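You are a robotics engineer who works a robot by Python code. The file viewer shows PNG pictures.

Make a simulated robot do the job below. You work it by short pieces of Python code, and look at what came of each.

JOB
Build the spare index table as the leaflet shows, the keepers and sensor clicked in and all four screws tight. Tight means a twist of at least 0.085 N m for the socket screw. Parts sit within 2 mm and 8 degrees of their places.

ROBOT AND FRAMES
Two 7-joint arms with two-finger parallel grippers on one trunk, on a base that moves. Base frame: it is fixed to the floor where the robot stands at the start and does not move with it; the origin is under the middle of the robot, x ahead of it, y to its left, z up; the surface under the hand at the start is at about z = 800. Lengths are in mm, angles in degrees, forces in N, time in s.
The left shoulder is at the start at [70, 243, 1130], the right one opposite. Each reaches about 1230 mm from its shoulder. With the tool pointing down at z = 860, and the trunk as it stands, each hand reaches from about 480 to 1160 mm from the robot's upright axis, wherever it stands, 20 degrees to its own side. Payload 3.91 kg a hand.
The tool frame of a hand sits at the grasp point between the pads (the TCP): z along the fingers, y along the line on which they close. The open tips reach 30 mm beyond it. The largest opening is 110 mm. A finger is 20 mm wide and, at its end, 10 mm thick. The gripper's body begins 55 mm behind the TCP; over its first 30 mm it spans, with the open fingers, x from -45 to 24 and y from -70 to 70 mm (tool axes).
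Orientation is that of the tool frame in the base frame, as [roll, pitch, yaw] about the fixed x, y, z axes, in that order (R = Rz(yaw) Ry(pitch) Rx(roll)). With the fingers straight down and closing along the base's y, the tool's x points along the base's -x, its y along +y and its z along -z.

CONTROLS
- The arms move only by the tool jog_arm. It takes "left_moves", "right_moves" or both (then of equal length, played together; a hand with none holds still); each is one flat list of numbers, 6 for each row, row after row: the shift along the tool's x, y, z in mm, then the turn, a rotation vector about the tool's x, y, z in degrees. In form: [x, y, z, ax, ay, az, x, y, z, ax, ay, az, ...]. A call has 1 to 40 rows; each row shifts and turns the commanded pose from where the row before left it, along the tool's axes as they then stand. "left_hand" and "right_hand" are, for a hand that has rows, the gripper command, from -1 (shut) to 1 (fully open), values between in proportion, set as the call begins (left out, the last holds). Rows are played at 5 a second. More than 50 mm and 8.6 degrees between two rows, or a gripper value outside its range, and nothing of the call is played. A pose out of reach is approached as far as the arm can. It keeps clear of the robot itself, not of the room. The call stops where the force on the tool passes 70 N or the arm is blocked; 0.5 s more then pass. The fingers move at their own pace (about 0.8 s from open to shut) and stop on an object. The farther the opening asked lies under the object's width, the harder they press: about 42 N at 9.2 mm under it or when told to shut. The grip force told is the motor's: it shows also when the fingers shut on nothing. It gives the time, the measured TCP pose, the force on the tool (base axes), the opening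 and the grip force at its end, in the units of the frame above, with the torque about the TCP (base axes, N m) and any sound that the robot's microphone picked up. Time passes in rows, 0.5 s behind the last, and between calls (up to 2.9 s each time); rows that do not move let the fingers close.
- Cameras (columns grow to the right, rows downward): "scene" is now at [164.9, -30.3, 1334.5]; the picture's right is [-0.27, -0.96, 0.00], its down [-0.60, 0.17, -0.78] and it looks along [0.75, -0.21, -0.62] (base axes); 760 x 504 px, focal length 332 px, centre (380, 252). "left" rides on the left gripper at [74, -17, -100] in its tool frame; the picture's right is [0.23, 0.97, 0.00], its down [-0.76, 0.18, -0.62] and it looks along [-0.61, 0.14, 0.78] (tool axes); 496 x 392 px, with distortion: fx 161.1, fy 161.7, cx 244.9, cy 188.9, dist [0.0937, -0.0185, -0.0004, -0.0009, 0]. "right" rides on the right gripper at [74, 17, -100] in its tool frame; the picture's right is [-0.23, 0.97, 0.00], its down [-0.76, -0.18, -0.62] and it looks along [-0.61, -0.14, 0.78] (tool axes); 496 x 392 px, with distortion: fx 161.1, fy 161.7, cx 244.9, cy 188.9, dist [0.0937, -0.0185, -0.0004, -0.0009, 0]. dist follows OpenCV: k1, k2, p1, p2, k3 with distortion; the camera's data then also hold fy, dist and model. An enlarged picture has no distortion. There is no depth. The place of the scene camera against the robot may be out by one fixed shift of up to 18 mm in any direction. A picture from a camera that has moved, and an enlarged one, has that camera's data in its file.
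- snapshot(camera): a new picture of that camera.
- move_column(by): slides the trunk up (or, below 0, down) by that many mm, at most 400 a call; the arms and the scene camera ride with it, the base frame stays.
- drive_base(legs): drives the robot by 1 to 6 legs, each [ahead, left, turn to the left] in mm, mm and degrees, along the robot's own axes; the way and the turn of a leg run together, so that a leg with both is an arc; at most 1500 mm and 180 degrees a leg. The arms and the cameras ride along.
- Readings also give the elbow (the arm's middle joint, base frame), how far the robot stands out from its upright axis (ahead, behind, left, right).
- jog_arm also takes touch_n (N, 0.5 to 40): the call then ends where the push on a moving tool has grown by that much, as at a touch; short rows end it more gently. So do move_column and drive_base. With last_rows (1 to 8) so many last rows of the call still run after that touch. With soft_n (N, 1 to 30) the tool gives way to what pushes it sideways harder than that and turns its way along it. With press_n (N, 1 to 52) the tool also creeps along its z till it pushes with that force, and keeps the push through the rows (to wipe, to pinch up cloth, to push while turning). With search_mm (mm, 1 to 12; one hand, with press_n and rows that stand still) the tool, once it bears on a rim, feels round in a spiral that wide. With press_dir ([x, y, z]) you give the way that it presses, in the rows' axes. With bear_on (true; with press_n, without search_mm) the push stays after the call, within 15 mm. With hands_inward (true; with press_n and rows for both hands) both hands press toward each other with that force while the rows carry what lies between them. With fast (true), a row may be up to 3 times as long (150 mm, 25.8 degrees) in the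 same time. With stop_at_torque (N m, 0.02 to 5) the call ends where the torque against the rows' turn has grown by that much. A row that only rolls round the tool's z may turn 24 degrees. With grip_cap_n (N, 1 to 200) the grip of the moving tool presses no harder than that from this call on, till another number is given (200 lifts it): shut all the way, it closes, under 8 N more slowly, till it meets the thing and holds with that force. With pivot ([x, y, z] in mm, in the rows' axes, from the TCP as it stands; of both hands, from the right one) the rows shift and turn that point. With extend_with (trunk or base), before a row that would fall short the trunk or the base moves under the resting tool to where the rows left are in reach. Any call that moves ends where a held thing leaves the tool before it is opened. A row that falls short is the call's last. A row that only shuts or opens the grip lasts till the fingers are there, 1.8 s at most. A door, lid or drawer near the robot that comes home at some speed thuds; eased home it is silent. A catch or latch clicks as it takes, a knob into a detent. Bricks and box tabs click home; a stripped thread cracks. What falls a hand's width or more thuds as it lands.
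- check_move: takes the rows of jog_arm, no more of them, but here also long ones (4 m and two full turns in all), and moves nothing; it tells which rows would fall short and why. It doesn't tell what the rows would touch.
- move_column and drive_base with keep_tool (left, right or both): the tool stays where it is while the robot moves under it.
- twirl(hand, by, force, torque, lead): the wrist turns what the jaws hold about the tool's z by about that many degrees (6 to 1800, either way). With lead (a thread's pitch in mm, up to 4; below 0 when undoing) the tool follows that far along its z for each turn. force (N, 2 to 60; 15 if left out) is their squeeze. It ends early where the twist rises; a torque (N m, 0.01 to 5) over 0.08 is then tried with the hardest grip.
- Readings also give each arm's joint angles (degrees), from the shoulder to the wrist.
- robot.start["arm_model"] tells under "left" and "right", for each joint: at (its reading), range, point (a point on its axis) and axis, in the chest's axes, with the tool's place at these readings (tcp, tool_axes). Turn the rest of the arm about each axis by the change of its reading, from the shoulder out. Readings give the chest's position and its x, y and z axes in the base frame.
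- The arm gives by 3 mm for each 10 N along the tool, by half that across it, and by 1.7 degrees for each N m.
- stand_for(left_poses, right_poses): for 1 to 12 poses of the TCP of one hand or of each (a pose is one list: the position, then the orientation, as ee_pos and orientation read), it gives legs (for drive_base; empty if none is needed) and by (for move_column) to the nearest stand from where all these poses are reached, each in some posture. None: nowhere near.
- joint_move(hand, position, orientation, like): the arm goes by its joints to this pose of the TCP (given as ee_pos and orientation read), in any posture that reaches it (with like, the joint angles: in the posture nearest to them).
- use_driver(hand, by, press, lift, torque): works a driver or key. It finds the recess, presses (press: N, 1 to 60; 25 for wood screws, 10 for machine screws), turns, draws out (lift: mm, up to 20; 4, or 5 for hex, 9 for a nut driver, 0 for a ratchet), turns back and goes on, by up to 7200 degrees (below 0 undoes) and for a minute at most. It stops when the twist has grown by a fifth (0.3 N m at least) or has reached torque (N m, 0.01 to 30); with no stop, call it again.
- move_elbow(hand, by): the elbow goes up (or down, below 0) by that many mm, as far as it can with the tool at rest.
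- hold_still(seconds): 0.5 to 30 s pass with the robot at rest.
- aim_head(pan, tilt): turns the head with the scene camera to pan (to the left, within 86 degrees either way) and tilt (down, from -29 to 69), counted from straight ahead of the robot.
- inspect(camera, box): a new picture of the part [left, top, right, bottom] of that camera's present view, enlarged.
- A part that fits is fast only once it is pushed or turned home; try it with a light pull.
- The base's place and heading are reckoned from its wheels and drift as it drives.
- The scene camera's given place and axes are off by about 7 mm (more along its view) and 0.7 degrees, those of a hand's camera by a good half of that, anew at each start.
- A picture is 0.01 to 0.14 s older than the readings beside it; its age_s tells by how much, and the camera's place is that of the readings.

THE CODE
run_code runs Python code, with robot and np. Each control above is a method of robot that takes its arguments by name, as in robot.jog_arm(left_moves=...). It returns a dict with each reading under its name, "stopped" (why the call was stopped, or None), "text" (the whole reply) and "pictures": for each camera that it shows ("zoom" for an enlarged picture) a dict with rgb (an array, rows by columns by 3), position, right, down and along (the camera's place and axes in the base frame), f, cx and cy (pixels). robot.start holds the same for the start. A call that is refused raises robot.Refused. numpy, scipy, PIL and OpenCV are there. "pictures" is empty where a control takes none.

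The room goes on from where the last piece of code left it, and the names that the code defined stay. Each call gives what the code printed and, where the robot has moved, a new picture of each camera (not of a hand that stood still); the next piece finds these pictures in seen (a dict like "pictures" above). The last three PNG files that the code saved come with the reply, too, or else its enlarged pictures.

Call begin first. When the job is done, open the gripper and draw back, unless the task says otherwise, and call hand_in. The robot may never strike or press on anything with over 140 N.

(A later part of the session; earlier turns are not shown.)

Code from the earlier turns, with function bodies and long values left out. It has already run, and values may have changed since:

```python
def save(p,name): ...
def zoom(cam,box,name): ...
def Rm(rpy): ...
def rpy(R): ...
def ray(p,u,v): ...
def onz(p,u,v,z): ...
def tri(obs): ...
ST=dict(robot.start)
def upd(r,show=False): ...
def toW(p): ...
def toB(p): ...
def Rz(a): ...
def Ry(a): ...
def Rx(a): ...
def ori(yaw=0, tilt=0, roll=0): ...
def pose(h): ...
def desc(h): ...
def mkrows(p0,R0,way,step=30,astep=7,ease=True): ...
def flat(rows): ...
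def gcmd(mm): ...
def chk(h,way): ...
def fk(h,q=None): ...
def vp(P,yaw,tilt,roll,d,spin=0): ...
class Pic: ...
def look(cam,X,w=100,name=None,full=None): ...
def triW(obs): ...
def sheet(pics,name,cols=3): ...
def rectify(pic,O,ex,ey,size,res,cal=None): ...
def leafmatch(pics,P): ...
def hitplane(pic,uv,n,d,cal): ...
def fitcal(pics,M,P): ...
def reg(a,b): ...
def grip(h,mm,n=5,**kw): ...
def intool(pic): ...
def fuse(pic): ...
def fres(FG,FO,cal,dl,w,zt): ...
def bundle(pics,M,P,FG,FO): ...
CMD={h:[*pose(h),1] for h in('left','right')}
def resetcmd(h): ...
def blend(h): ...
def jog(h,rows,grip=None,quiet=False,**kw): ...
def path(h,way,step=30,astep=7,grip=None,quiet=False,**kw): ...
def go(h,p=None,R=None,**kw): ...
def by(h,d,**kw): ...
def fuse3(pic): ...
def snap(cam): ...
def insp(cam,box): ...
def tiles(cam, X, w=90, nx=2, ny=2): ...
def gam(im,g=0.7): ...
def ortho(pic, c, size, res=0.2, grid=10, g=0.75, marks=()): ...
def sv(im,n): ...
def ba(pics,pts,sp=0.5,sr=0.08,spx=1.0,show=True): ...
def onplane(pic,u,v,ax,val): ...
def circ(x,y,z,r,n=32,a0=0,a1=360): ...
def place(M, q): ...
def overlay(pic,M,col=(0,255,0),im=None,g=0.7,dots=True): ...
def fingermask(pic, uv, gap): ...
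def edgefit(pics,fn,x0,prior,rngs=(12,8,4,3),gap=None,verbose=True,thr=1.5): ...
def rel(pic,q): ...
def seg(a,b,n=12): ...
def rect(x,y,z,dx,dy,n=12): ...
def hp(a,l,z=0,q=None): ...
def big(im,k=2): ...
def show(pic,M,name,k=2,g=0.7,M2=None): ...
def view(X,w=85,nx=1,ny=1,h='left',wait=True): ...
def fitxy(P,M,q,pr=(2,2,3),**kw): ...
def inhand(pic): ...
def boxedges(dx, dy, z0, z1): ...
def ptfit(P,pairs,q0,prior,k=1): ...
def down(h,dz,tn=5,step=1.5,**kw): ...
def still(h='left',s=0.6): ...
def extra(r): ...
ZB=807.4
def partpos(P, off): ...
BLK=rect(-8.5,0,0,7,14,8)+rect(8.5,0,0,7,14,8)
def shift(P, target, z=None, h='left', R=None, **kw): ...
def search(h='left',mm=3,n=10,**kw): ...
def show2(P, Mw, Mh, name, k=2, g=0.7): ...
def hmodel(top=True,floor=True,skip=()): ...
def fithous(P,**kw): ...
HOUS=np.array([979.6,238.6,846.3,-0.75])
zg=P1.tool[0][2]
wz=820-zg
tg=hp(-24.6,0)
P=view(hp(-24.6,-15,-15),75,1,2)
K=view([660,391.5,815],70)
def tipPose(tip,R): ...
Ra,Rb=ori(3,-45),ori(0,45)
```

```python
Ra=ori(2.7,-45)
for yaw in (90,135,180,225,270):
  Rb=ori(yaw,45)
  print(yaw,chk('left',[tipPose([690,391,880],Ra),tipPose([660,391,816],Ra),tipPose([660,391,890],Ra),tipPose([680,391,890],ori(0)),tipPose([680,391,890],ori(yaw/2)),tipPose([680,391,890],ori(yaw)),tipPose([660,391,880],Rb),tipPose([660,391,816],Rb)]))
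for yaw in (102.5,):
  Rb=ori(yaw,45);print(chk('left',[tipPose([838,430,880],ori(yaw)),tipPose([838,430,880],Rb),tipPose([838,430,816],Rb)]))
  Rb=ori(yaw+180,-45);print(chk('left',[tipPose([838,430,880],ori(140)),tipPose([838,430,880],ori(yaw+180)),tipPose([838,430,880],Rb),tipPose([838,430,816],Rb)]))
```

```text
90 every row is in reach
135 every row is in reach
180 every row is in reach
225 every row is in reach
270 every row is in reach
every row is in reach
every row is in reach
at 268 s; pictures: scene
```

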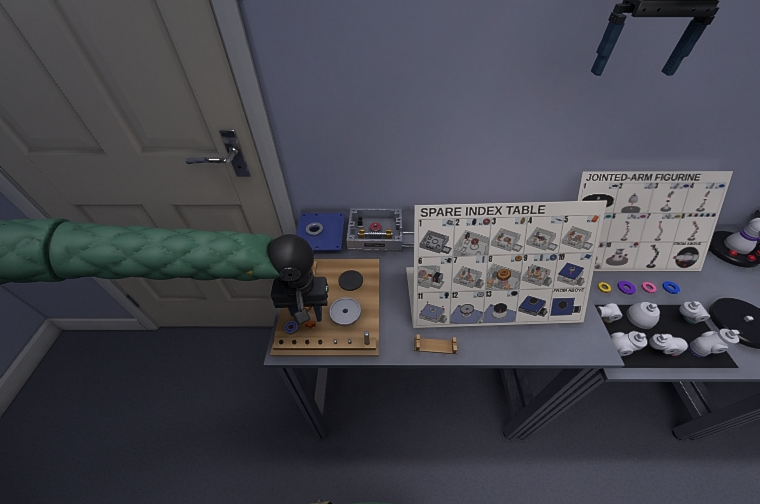

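```python
def kmodel():
    # upright keeper: x across its 14 mm, y along its 24 mm, z=0 at the shoulders
    M=rect(0,0,8,14,24,8)+rect(0,0,0,14,24,8)+rect(0,0,-4.6,14,8,6)
    for x in(-7,7):
        for y in(-12,12): M+=[seg([x,y,0],[x,y,8],4)]
        for y in(-4,4): M+=[seg([x,y,0],[x,y,-4.6],3)]
    return M
KM=kmodel()
def xf(M,p,R): return [m@R.T+np.array(p,float) for m in M]
K2=([656.5,392.4,ZB+7],Rz(2.7)@Ry(90))
path('left',[tipPose([665,392,880],ori(2.7)),tipPose([665,392,880],Ra),tipPose([660,392.5,836],Ra)],grip=gcmd(31),step=15)
P=view([660,392,815],70);show(P,xf(KM,*K2),'a.png');print(P.tool[0]+30*P.tool[1][:,2]);print(fk('left')[0][[3,5]])
```

```text
left p=[680.33 392.83 857.9 ] yaw=2.40 tilt=-45.10 roll=-0.30 gap=30.6 gf=0.0 F=[ 0.37 -0.6   0.  ] T=[-0.01  0.01 -0.02]
[659.53 391.62 836.59]
[[ 572.48  801.59 1182.91]
 [ 808.88  400.85  998.21]]
at 273 s; pictures: scene, left, a.png
```

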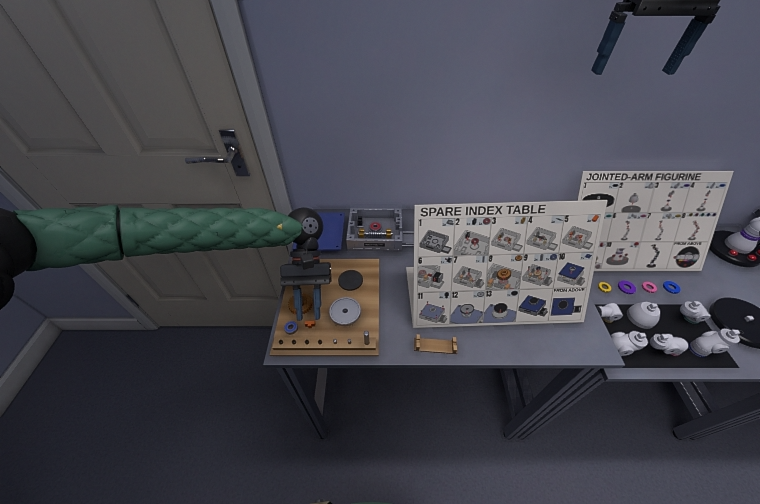

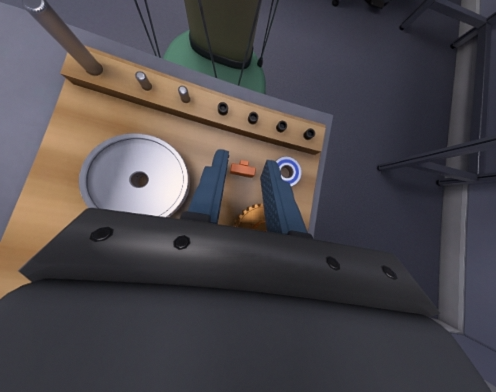

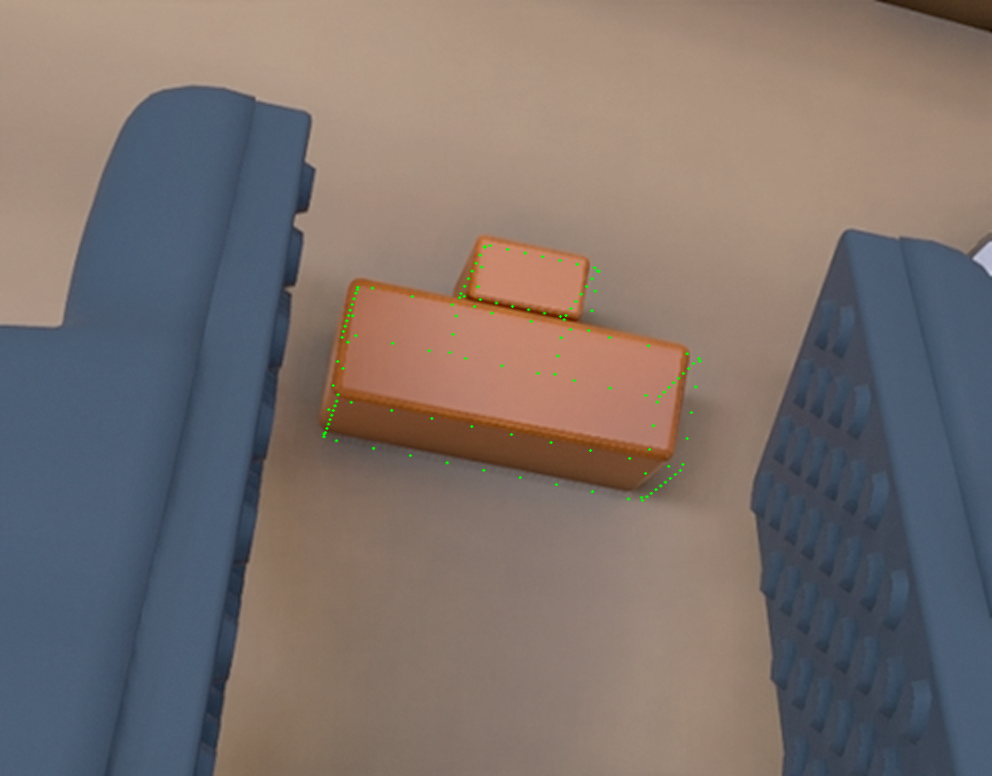

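```python
def tipof(h='left'):
    p,R=pose(h);return p+30*R[:,2]
r=down('left',20.4,4,1.5);print(tipof())
assert not r['stopped']
grip('left',0,n=8)
P1=view([660,392,815],70)
by('left',[0,0,50],step=8)
P2=view(tipof(),70)
sheet([big(gam(P1.rgb),1.5),big(gam(P2.rgb),1.5)],'a.png')
tp=P1.tool[0]+30*P1.tool[1][:,2];print(tp)
```

```text
left p=[680.06 392.71 838.2 ] yaw=2.40 tilt=-45.10 roll=-0.30 gap=30.6 gf=0.0 F=[-0.35  0.06  0.3 ] T=[ 0.01 -0.02  0.  ]
[658.83 391.66 817.02]
left p=[680.02 392.8  838.1 ] yaw=2.60 tilt=-45.20 roll=-0.30 gap=22.8 gf=41.9 F=[-0.54  0.74 -0.1 ] T=[ 0.03 -0.01 -0.03]
left p=[680.55 393.58 886.4 ] yaw=2.60 tilt=-45.20 roll=-0.30 gap=22.8 gf=42.1 F=[-0.67  0.03 -1.2 ] T=[ 0.03 -0.03  0.  ]
[659.15 392.12 816.86]
at 281 s; pictures: scene, left, a.png
```

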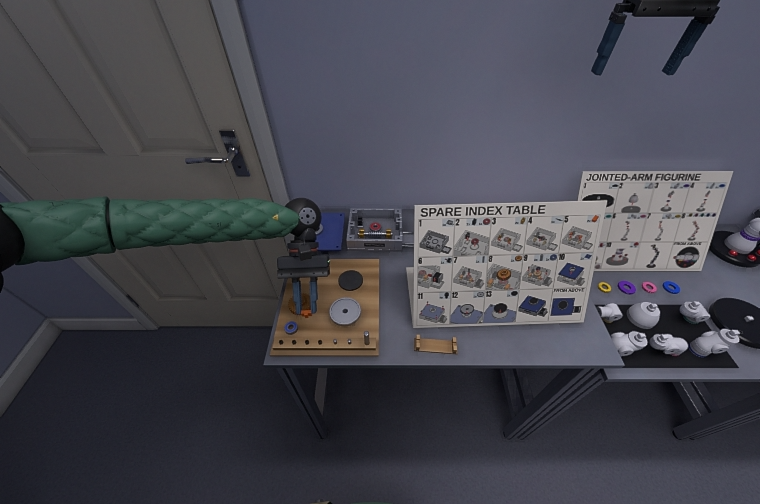

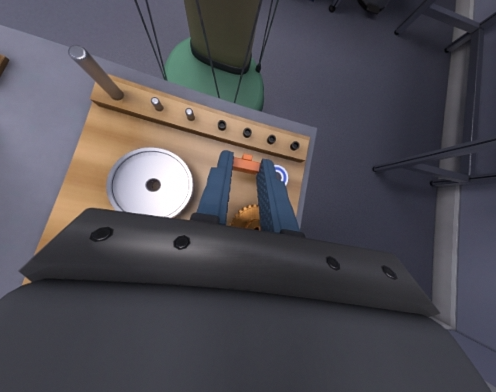

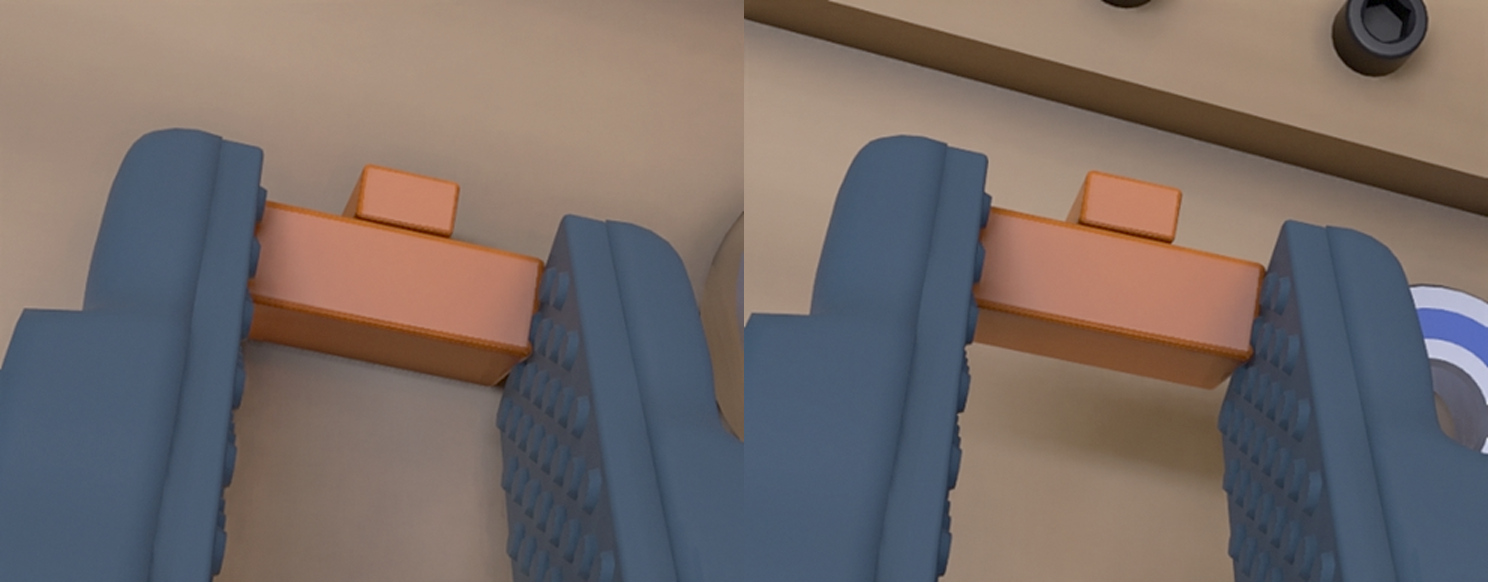

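```python
Rb=ori(180,45)
path('left',[tipPose([670,388,890],Ra),tipPose([680,388,890],ori(0)),tipPose([680,388,890],ori(90)),tipPose([680,388,890],ori(180)),tipPose([665,386,880],Rb),tipPose([665,386,835],Rb)],step=15)
P=view(tipof(),70);print(tipof(),fk('left')[0][[3,5]])
sv(big(gam(P.rgb)),'a.png');look('scene',[740,386,850],110,'b.png')
```

```text
left p=[686.08 387.92 856.1 ] yaw=180.00 tilt=45.40 roll=-0.20 gap=22.8 gf=41.3 F=[-0.77 -0.23  0.  ] T=[-0.03 -0.   -0.02]
[664.94 388.1  835.1 ] [[ 545.59  792.21 1116.66]
 [ 813.36  386.65  996.56]]
at 293 s; pictures: scene, left, a.png, b.png
```

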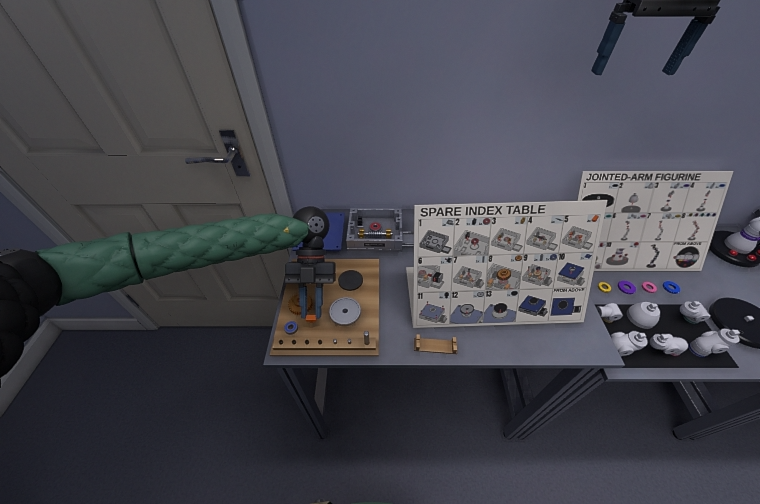

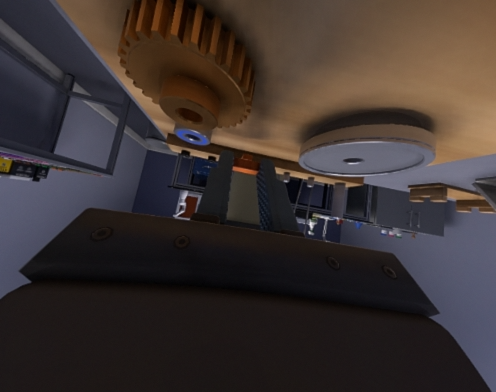

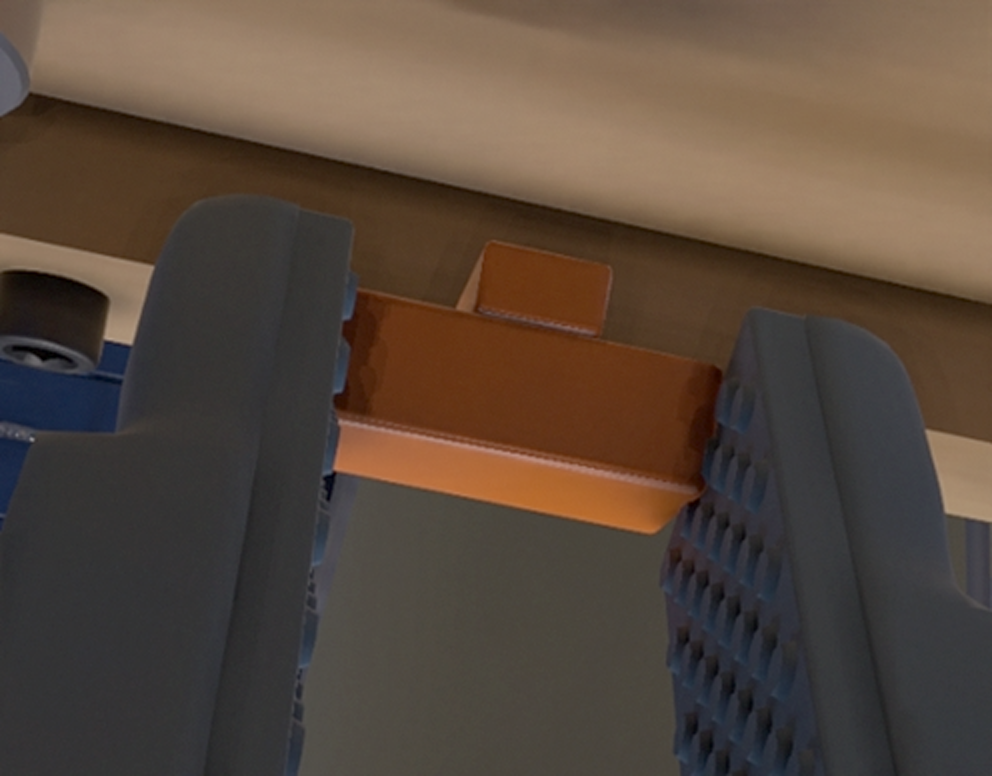

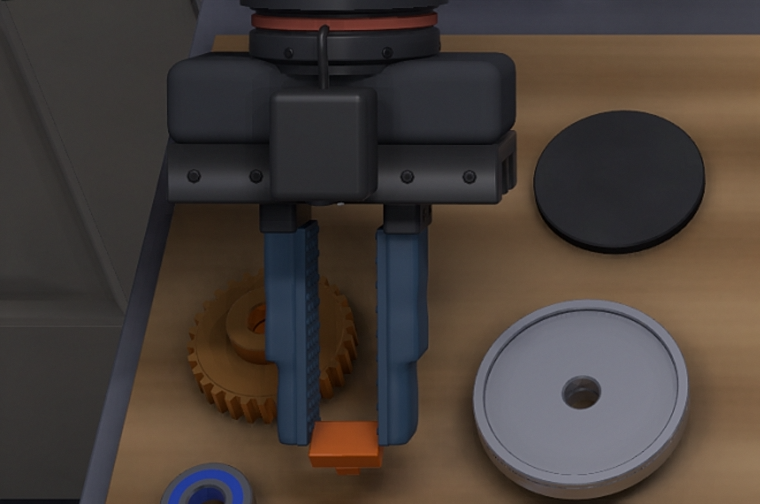

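```python
by('left',[0,0,-14],step=5,quiet=True)
r=down('left',10,3,0.8);print(tipof())
P1=view(tipof(),70)
grip('left',31,n=5)
P2=view(tipof(),70)
R=CMD['left'][1];by('left',-25*R[:,2]+[0,0,10],step=6,quiet=True);by('left',[0,0,45],step=12)
sheet([big(gam(P1.rgb),1.5),big(gam(P2.rgb),1.5)],'a.png')
path('left',[tipPose([680,388,890],ori(180)),tipPose([680,388,890],ori(90)),tipPose([668,388,890],ori(0)),tipPose([667,388,842],ori(0))],step=15)
K=view([667,388,818],70);print(K.tool[0])
sheet([ortho(K,[667,388,ZB+12.6],(50,40),0.06,grid=5),big(gam(K.rgb),1.7)],'b.png')
```

```text
>> stopped in row 11 (left hand): the force on the tool changed by as much as was asked; the commanded pose now lies on the row's line, as far along as the tool got | 
left p=[687.99 385.8  835.7 ] yaw=180.00 tilt=45.40 roll=-0.20 gap=22.8 gf=41.8 F=[-0.54 -0.02  1.  ] T=[-0.04  0.    0.  ]
[666.63 385.91 814.64]
left p=[687.91 385.99 835.5 ] yaw=-179.90 tilt=45.40 roll=-0.30 gap=30.7 gf=0.1 F=[-1.29 -0.78  0.4 ] T=[ 0.03 -0.01  0.02]
left p=[703.97 387.44 909.4 ] yaw=-179.90 tilt=45.40 roll=-0.30 gap=30.7 gf=0.0 F=[-0.4  -0.83 -0.3 ] T=[ 0.   -0.01 -0.01]
left p=[666.19 387.74 872.  ] yaw=0.30 tilt=0.40 roll=-0.20 gap=30.7 gf=0.2 F=[-0.45  0.02 -1.2 ] T=[-0.01 -0.02 -0.01]
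[666.35 387.62 872.15]
at 311 s; pictures: scene, left, a.png, b.png
```

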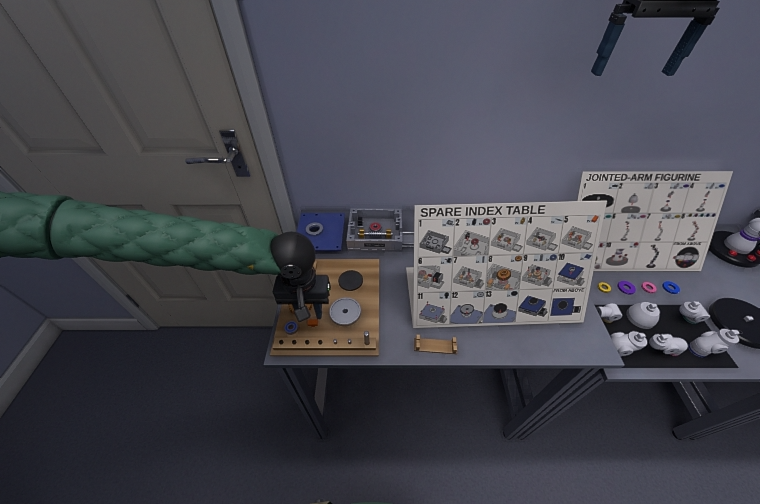

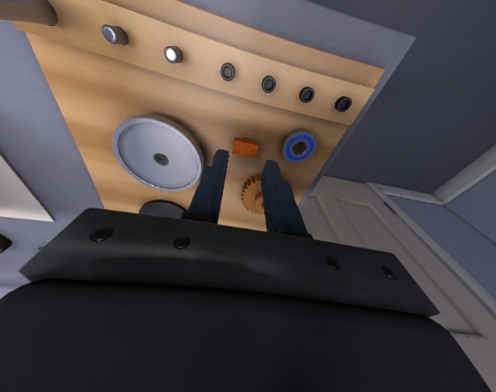

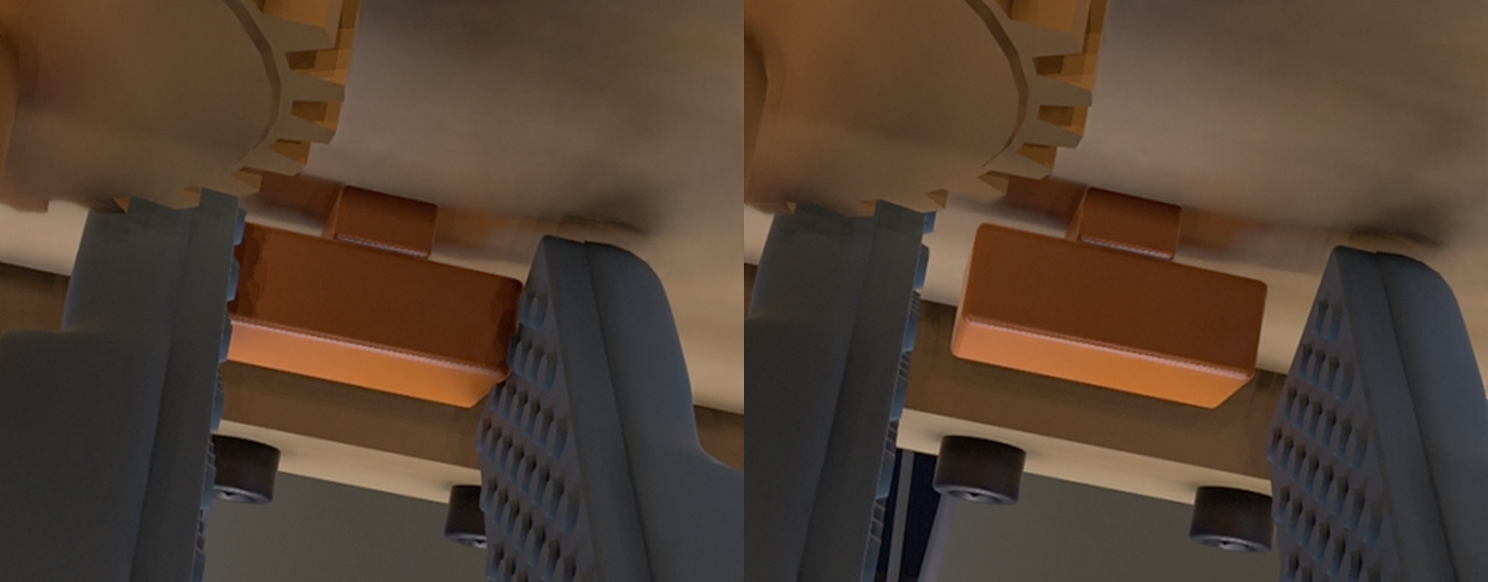

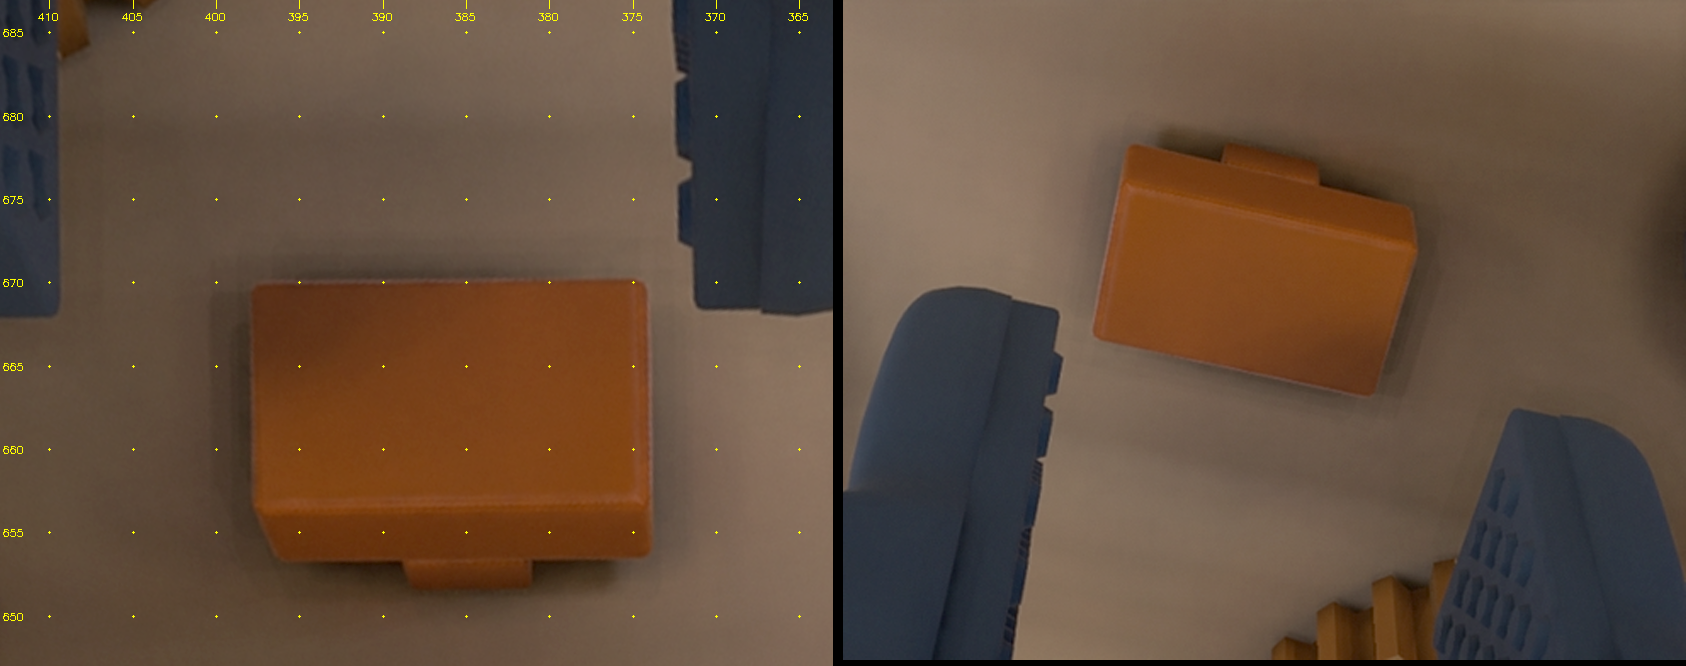

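```python
shift(K,[663.2,385.9],843.8,R=ori(0.6),step=5,touch_n=4)
grip('left',0,n=8)
P1=view([663,386,816],70);zg=P1.tool[0][2];print(P1.tool[0])
by('left',[0,0,65],step=12)
kz=ZB+4.6-zg
tg=hp(-24.6,-40.3)
path('left',[([860,320,920],ori(60)),([tg[0],tg[1],915],ori(89.25)),([tg[0],tg[1],877.5],ori(89.25))],step=25)
P=view(hp(-24.6,-42,-5),60);print(P.tool[0],tg,kz)
show2(P,place(BLK+[seg([-12,-7,0],[-12,-7,-14]),seg([12,-7,0],[12,-7,-14])],[tg[0],tg[1],837.3,HOUS[3]]),place(KM,[0,0,kz,0]),'a.png');
```

```text
left p=[662.87 385.85 844.6 ] yaw=0.80 tilt=0.20 roll=-0.20 gap=30.7 gf=0.0 F=[-0.54  0.74  0.1 ] T=[0. 0. 0.]
left p=[662.83 385.94 844.5 ] yaw=0.70 tilt=0.20 roll=-0.20 gap=22.6 gf=42.1 F=[-0.27 -0.12 -0.6 ] T=[ 0.03 -0.02 -0.02]
[663.36 385.58 844.23]
left p=[662.3  385.39 909.3 ] yaw=0.70 tilt=0.10 roll=-0.20 gap=22.6 gf=42.1 F=[ 1.05 -0.41  0.3 ] T=[-0.02  0.    0.  ]
left p=[954.17 198.17 877.8 ] yaw=89.50 tilt=-0.20 roll=-0.20 gap=22.6 gf=42.0 F=[-0.42 -0.29 -0.9 ] T=[0.02 0.04 0.01]
[954.16 198.63 877.7 ] [954.47 198.63 846.3 ] -32.23083653118556
at 322 s; pictures: scene, left, a.png
```

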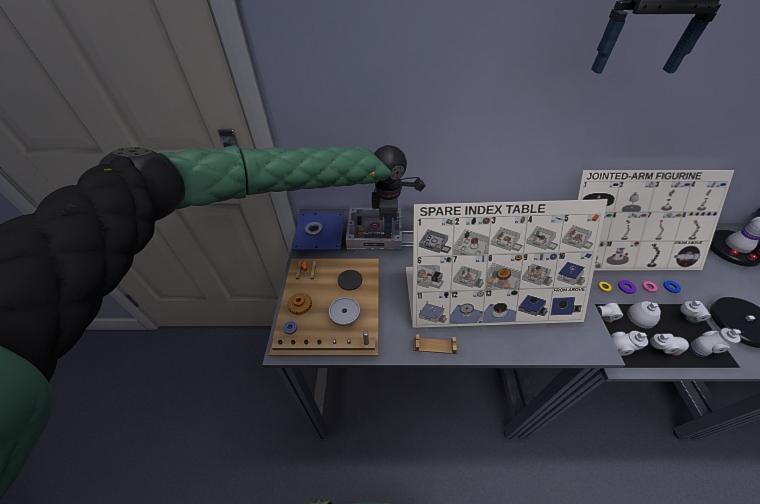

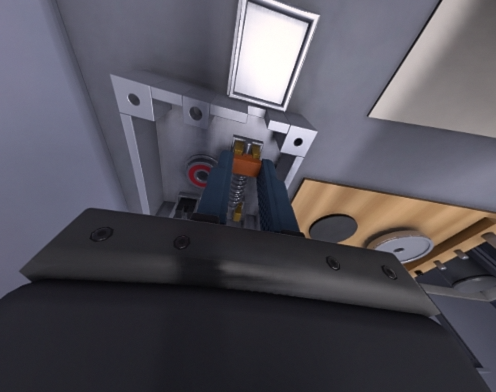

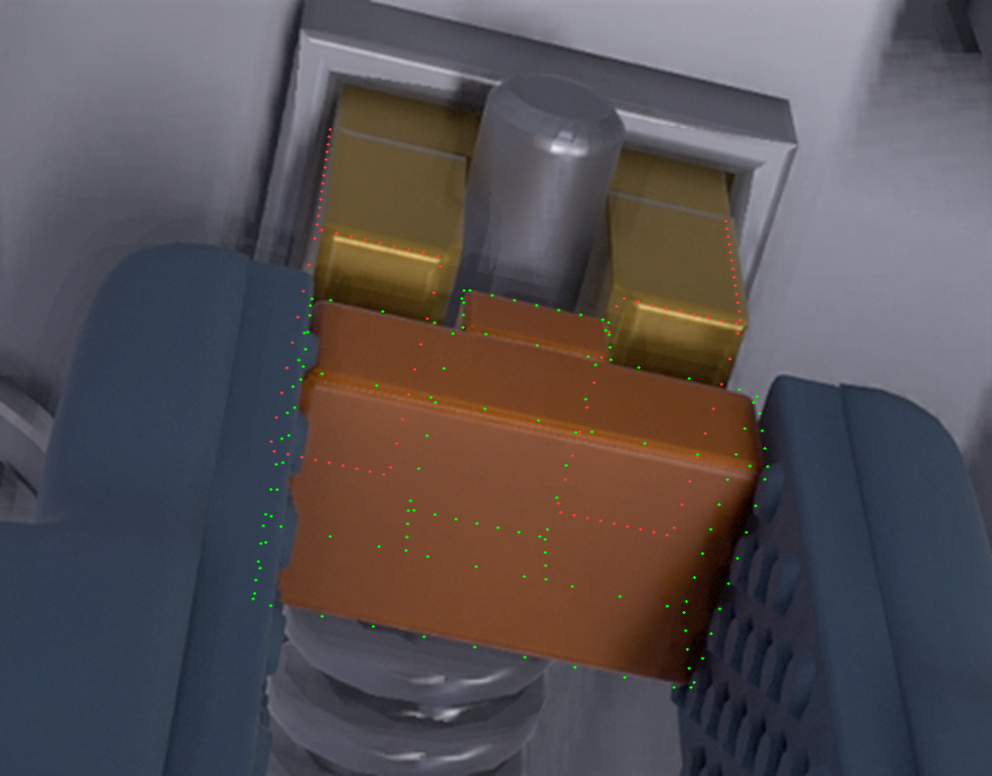

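```python
by('left',[-0.3,0,0],quiet=True)
r=down('left',12,6,1);still()
P=view(hp(-24.6,-42,-5),60);print(P.tool[0],'shoulder z',P.tool[0][2]+kz);sv(big(gam(P.rgb)),'a.png')
```

```text
>> stopped in row 12 (left hand): the force on the tool changed by as much as was asked; the commanded pose now lies on the row's line, as far along as the tool got | heard: snap
left p=[954.45 198.52 869.6 ] yaw=89.30 tilt=0.20 roll=0.00 gap=22.6 gf=41.5 F=[-1.24  2.84  2.2 ] T=[ 0.13  0.06 -0.02]
left p=[954.45 198.52 869.6 ] yaw=89.30 tilt=0.20 roll=0.00 gap=22.6 gf=42.2 F=[-1.65  3.53  2.5 ] T=[0.18 0.07 0.01] 
[954.88 198.77 869.99] shoulder z 837.7566220828944
at 327 s; pictures: scene, left, a.png
```

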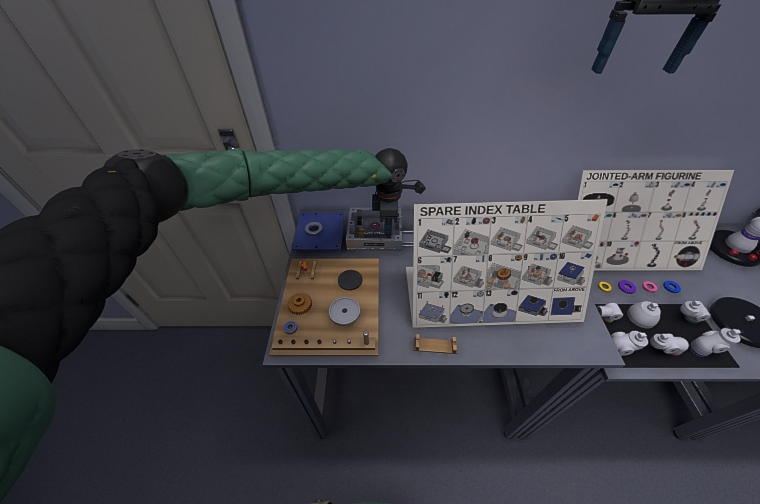

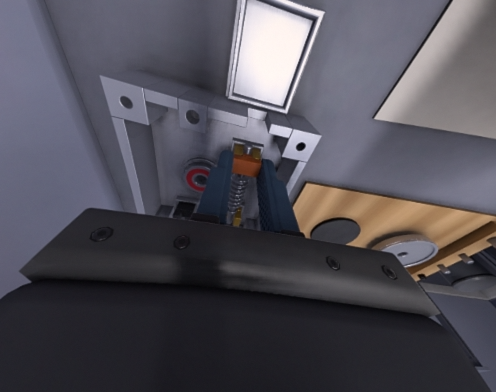

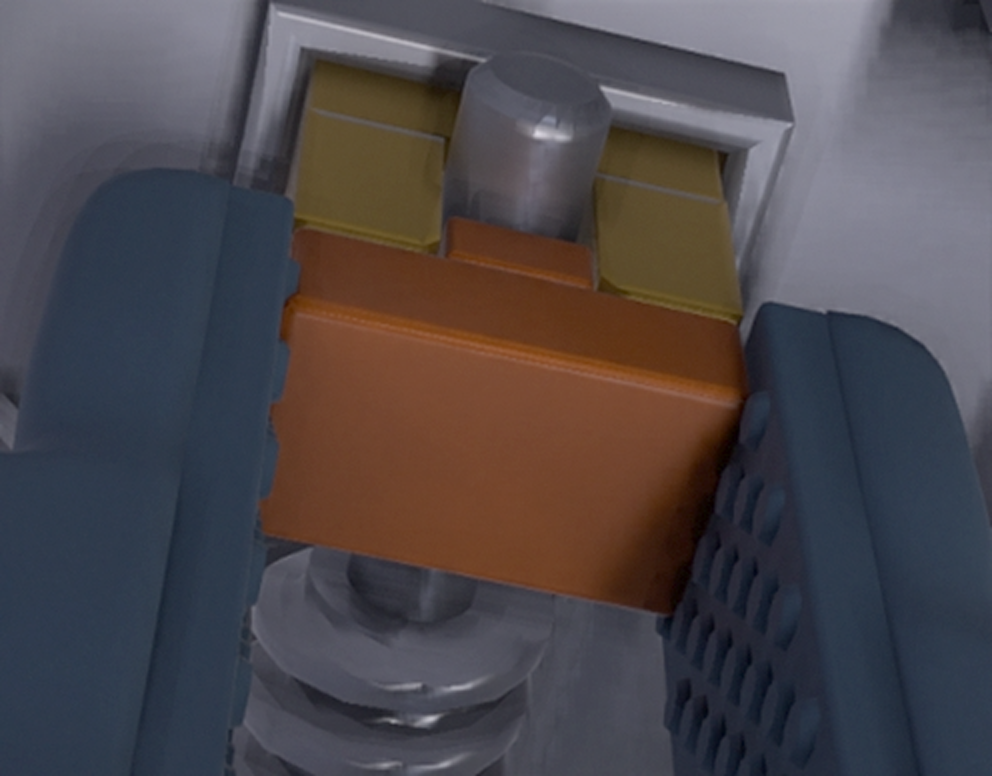

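```python
r=down('left',4,9,1)
grip('left',30,n=4)
by('left',[0,0,45],step=12)
path('left',[([870,360,925],ori(130)),([838,430,910],ori(200)),([838,430,872],ori(282.5))],grip=gcmd(40))
K=view([838,432,815],70);print(K.tool[0])
sheet([ortho(K,[838,430,ZB+14],(50,45),0.06,grid=5),big(gam(K.rgb),1.7)],'a.png')
```

```text
left p=[954.45 198.52 869.6 ] yaw=89.30 tilt=0.20 roll=0.00 gap=22.6 gf=42.0 F=[-3.34  3.89  8.3 ] T=[0.15 0.08 0.  ]
left p=[954.33 198.79 870.  ] yaw=89.30 tilt=0.40 roll=0.20 gap=29.8 gf=0.0 F=[ 0.33 -0.51 -0.2 ] T=[-0.01 -0.01  0.04]
left p=[953.95 198.41 910.4 ] yaw=89.30 tilt=0.40 roll=0.10 gap=29.8 gf=0.1 F=[-0.25 -0.44  0.4 ] T=[-0.01 -0.    0.01]
left p=[837.31 429.43 870.2 ] yaw=-77.40 tilt=0.30 roll=-0.10 gap=39.8 gf=0.1 F=[-0.35  0.06 -0.1 ] T=[-0.01  0.02 -0.01]
[837.55 429.68 870.4 ]
at 339 s; pictures: scene, left, a.png
```

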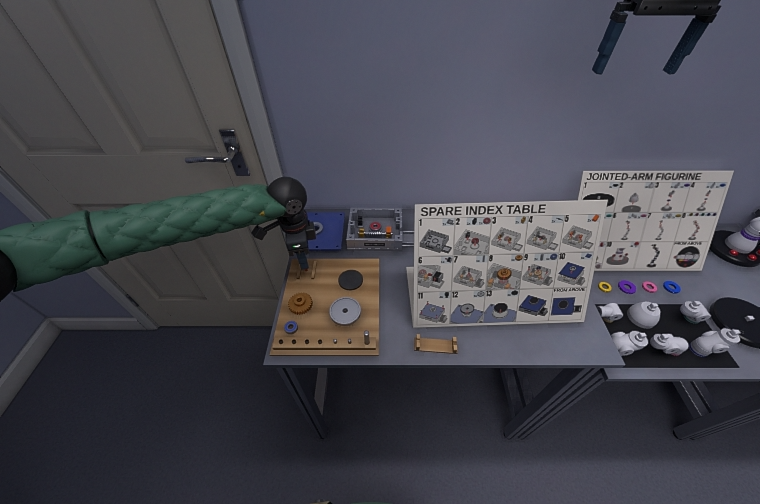

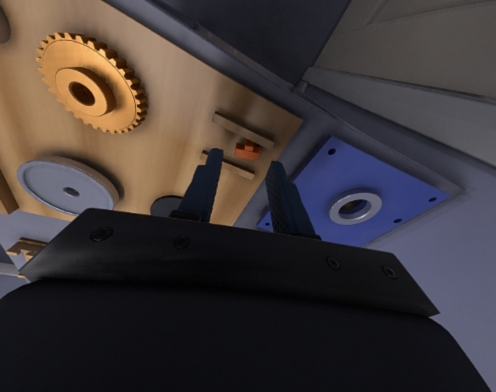

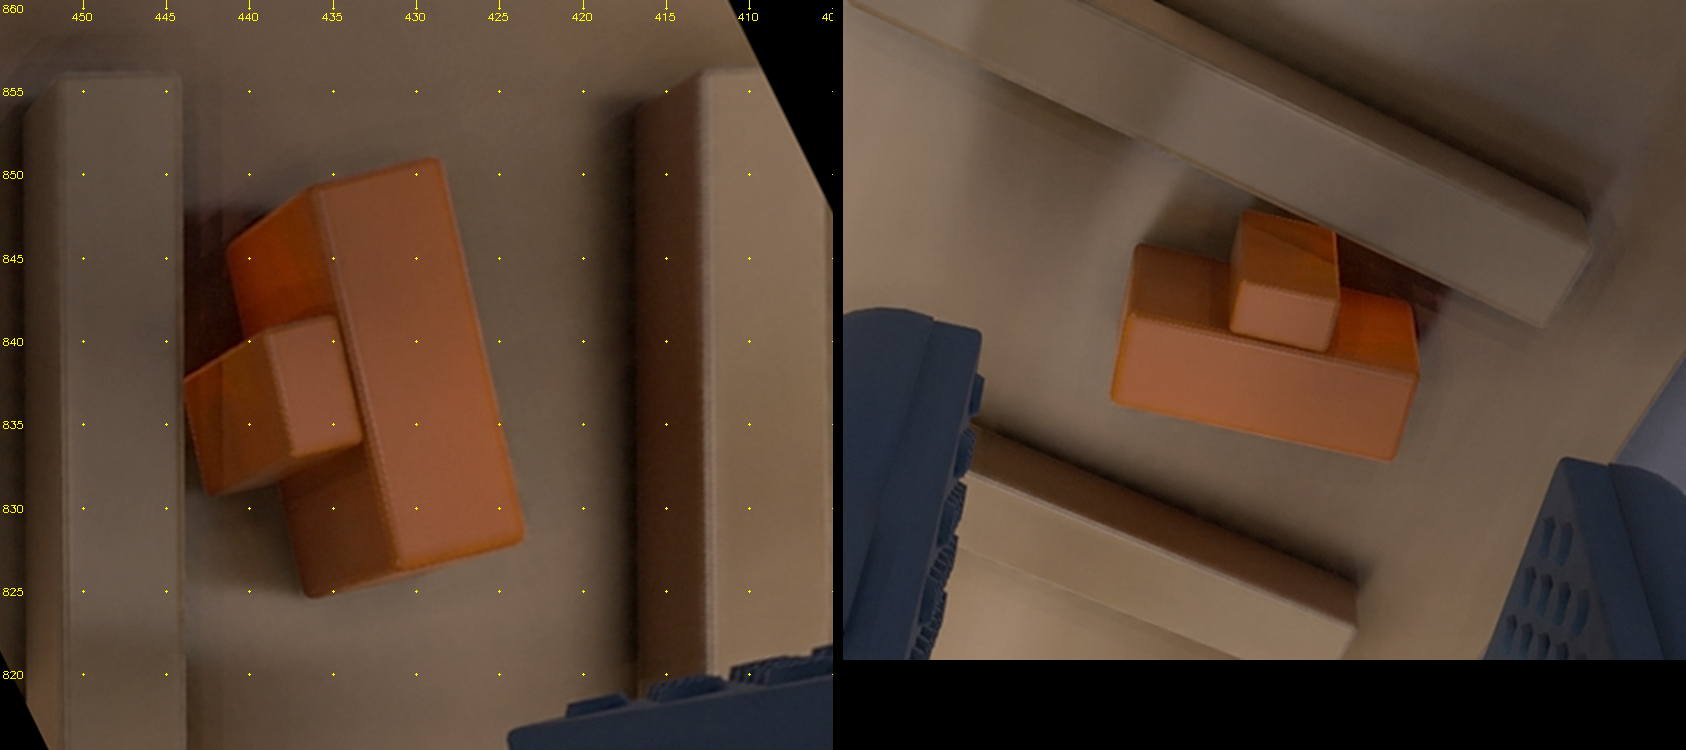

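```python
Ra=ori(282.5,-45)
K1=([837.85,433.75,ZB+7],Rz(282.5)@Ry(90))
path('left',[tipPose([838.5,430.5,885],ori(282.5)),tipPose([838.5,430.5,885],Ra),tipPose([838.56,430.53,836],Ra)],grip=gcmd(31),step=15)
P=view([838,432,815],70);show(P,xf(KM,*K1),'a.png');print(P.tool[0]+30*P.tool[1][:,2]);print(fk('left')[0][[3,5]],ST['left_joint angles'])
```

```text
left p=[843.1  409.92 853.4 ] yaw=-77.50 tilt=-44.90 roll=0.30 gap=30.6 gf=0.1 F=[ 0.15  0.4  -0.1 ] T=[ 0.04 -0.01  0.  ]
[838.81 430.63 834.26]
[[ 659.99  678.75 1219.34]
 [ 864.94  279.25  998.02]] [77.0, 26.3, -109.8, 89.0, -110.4, 108.6, 170.7]
at 343 s; pictures: scene, left, a.png
```

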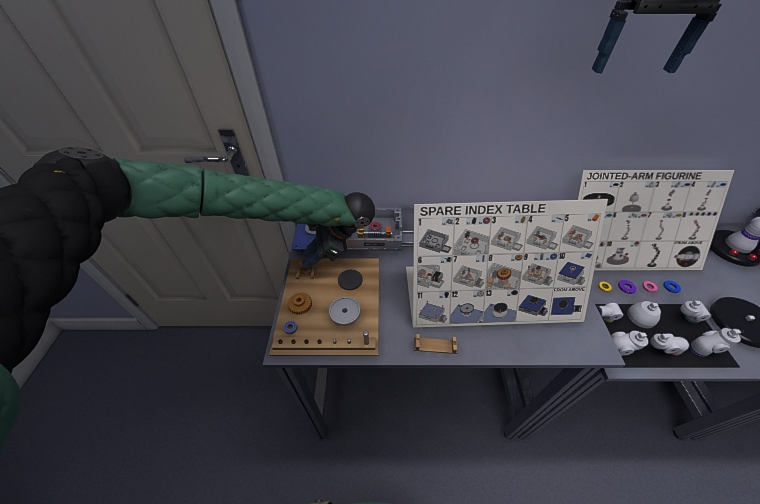

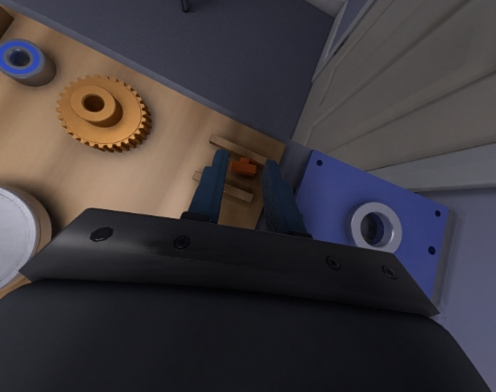

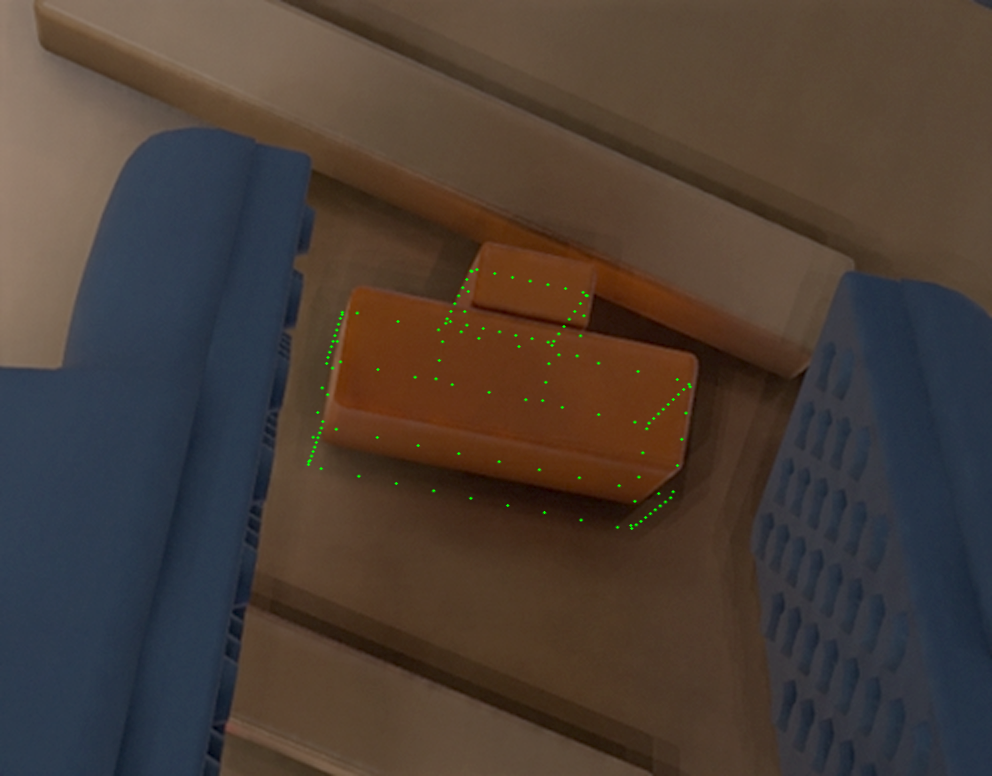

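```python
r=down('left',17.3,4,1.5);print(tipof())
assert not r['stopped']
grip('left',0,n=8)
P1=view(tipof(),70)
by('left',[0,0,55],step=8)
P2=view(tipof(),70)
assert ST['left_finger_gap']>20
Rb=ori(180,45)
path('left',[tipPose([830,425,895],ori(280)),tipPose([700,390,895],ori(180)),tipPose([665,386,880],Rb),tipPose([665,386,835],Rb)],step=15)
P=view(tipof(),70);print(tipof())
sheet([big(gam(p.rgb),1.3) for p in(P1,P2,P)],'a.png')
```

```text
left p=[843.2  409.96 838.1 ] yaw=-77.50 tilt=-44.90 roll=0.30 gap=30.6 gf=0.0 F=[ 0.07 -0.41 -0.5 ] T=[0.01 0.01 0.01]
[838.77 430.67 816.85]
left p=[843.38 410.04 837.8 ] yaw=-77.50 tilt=-45.00 roll=0.20 gap=22.5 gf=42.1 F=[-0.67  0.03 -0.7 ] T=[-0.01  0.03  0.  ]
left p=[843.38 410.04 893.6 ] yaw=-77.50 tilt=-45.00 roll=0.20 gap=22.5 gf=41.7 F=[ 0.71 -0.13  0.4 ] T=[-0.02 -0.03  0.03]
left p=[685.87 385.64 856.7 ] yaw=179.60 tilt=44.90 roll=0.10 gap=22.5 gf=42.0 F=[-0.42  0.47  0.6 ] T=[ 0.01 -0.01 -0.01]
[664.62 385.92 835.75]
at 358 s; pictures: scene, left, a.png
```

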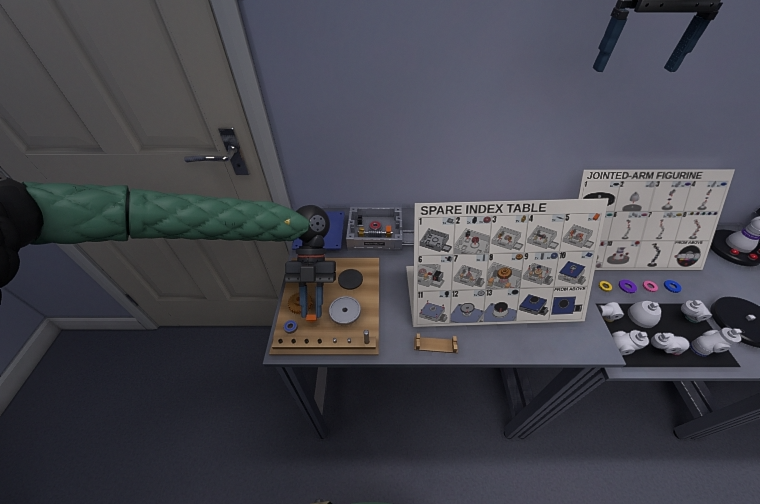

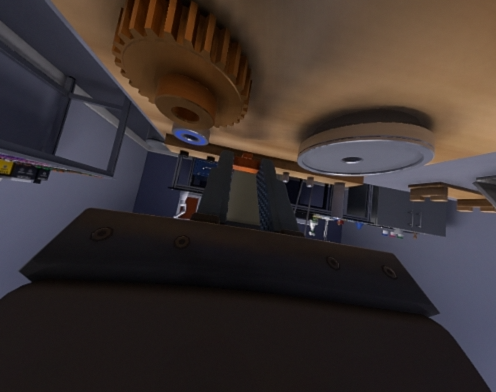

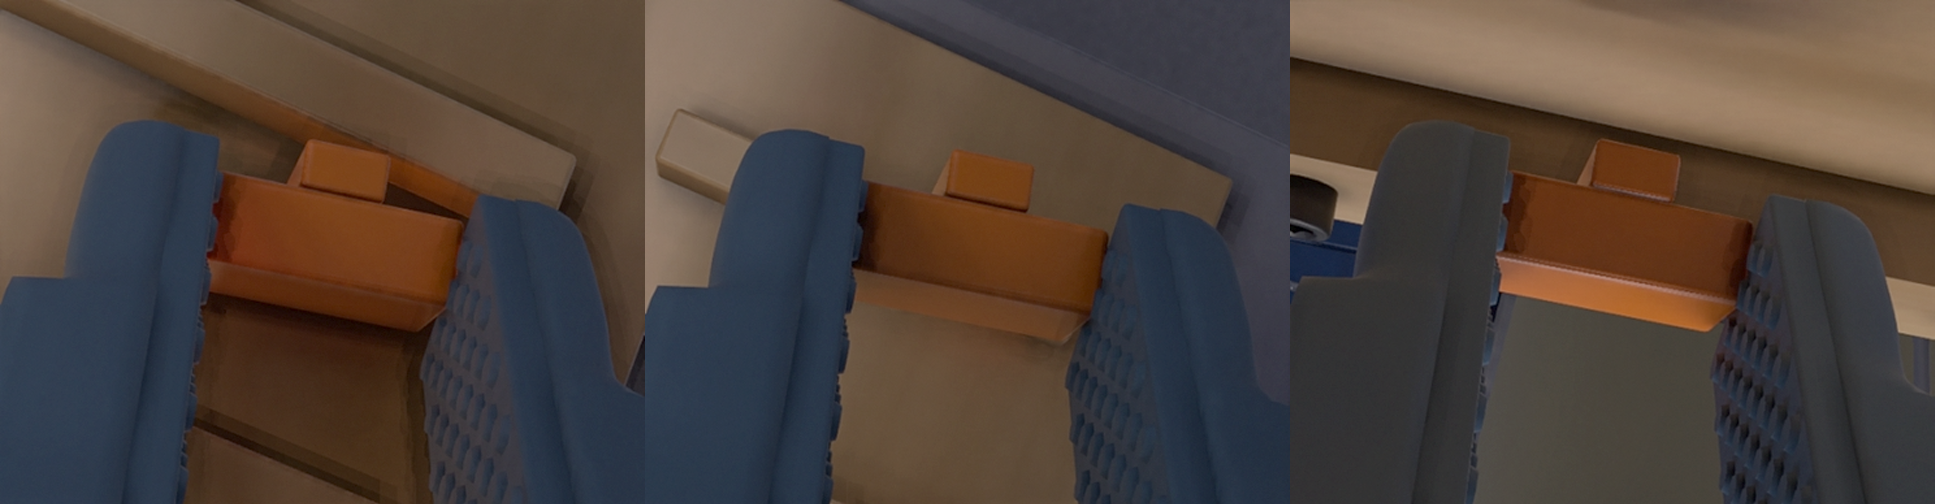

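```python
by('left',[0,0,-14],step=5,quiet=True)
r=down('left',11,3,0.8);print(tipof())
grip('left',31,n=5)
R=CMD['left'][1];by('left',-25*R[:,2]+[0,0,10],step=6,quiet=True);by('left',[0,0,45],step=12,quiet=True)
path('left',[tipPose([680,388,890],ori(180)),tipPose([680,388,890],ori(90)),tipPose([665,386,890],ori(0)),tipPose([664,386,842],ori(0))],step=15)
K=view([664,386,818],70);print(K.tool[0])
sv(ortho(K,[664,386,ZB+12.6],(50,40),0.06,grid=5),'b.png')
```

```text
>> stopped in row 8 (left hand): the force on the tool changed by as much as was asked; the commanded pose now lies on the row's line, as far along as the tool got | 
left p=[684.66 385.66 837.9 ] yaw=179.60 tilt=45.00 roll=0.10 gap=22.5 gf=41.9 F=[-0.21 -0.53  1.4 ] T=[-0.03  0.01  0.  ]
[663.45 385.76 816.69]
left p=[686.16 385.22 838.6 ] yaw=179.70 tilt=45.00 roll=0.10 gap=30.6 gf=0.0 F=[-0.29 -0.34  0.4 ] T=[0.01 0.   0.  ]
left p=[664.86 386.28 873.2 ] yaw=0.30 tilt=-0.00 roll=-0.00 gap=30.6 gf=0.0 F=[0.06 0.35 0.1 ] T=[-0.02  0.05  0.  ]
[664.72 386.08 872.9 ]
at 375 s; pictures: scene, left, b.png
```

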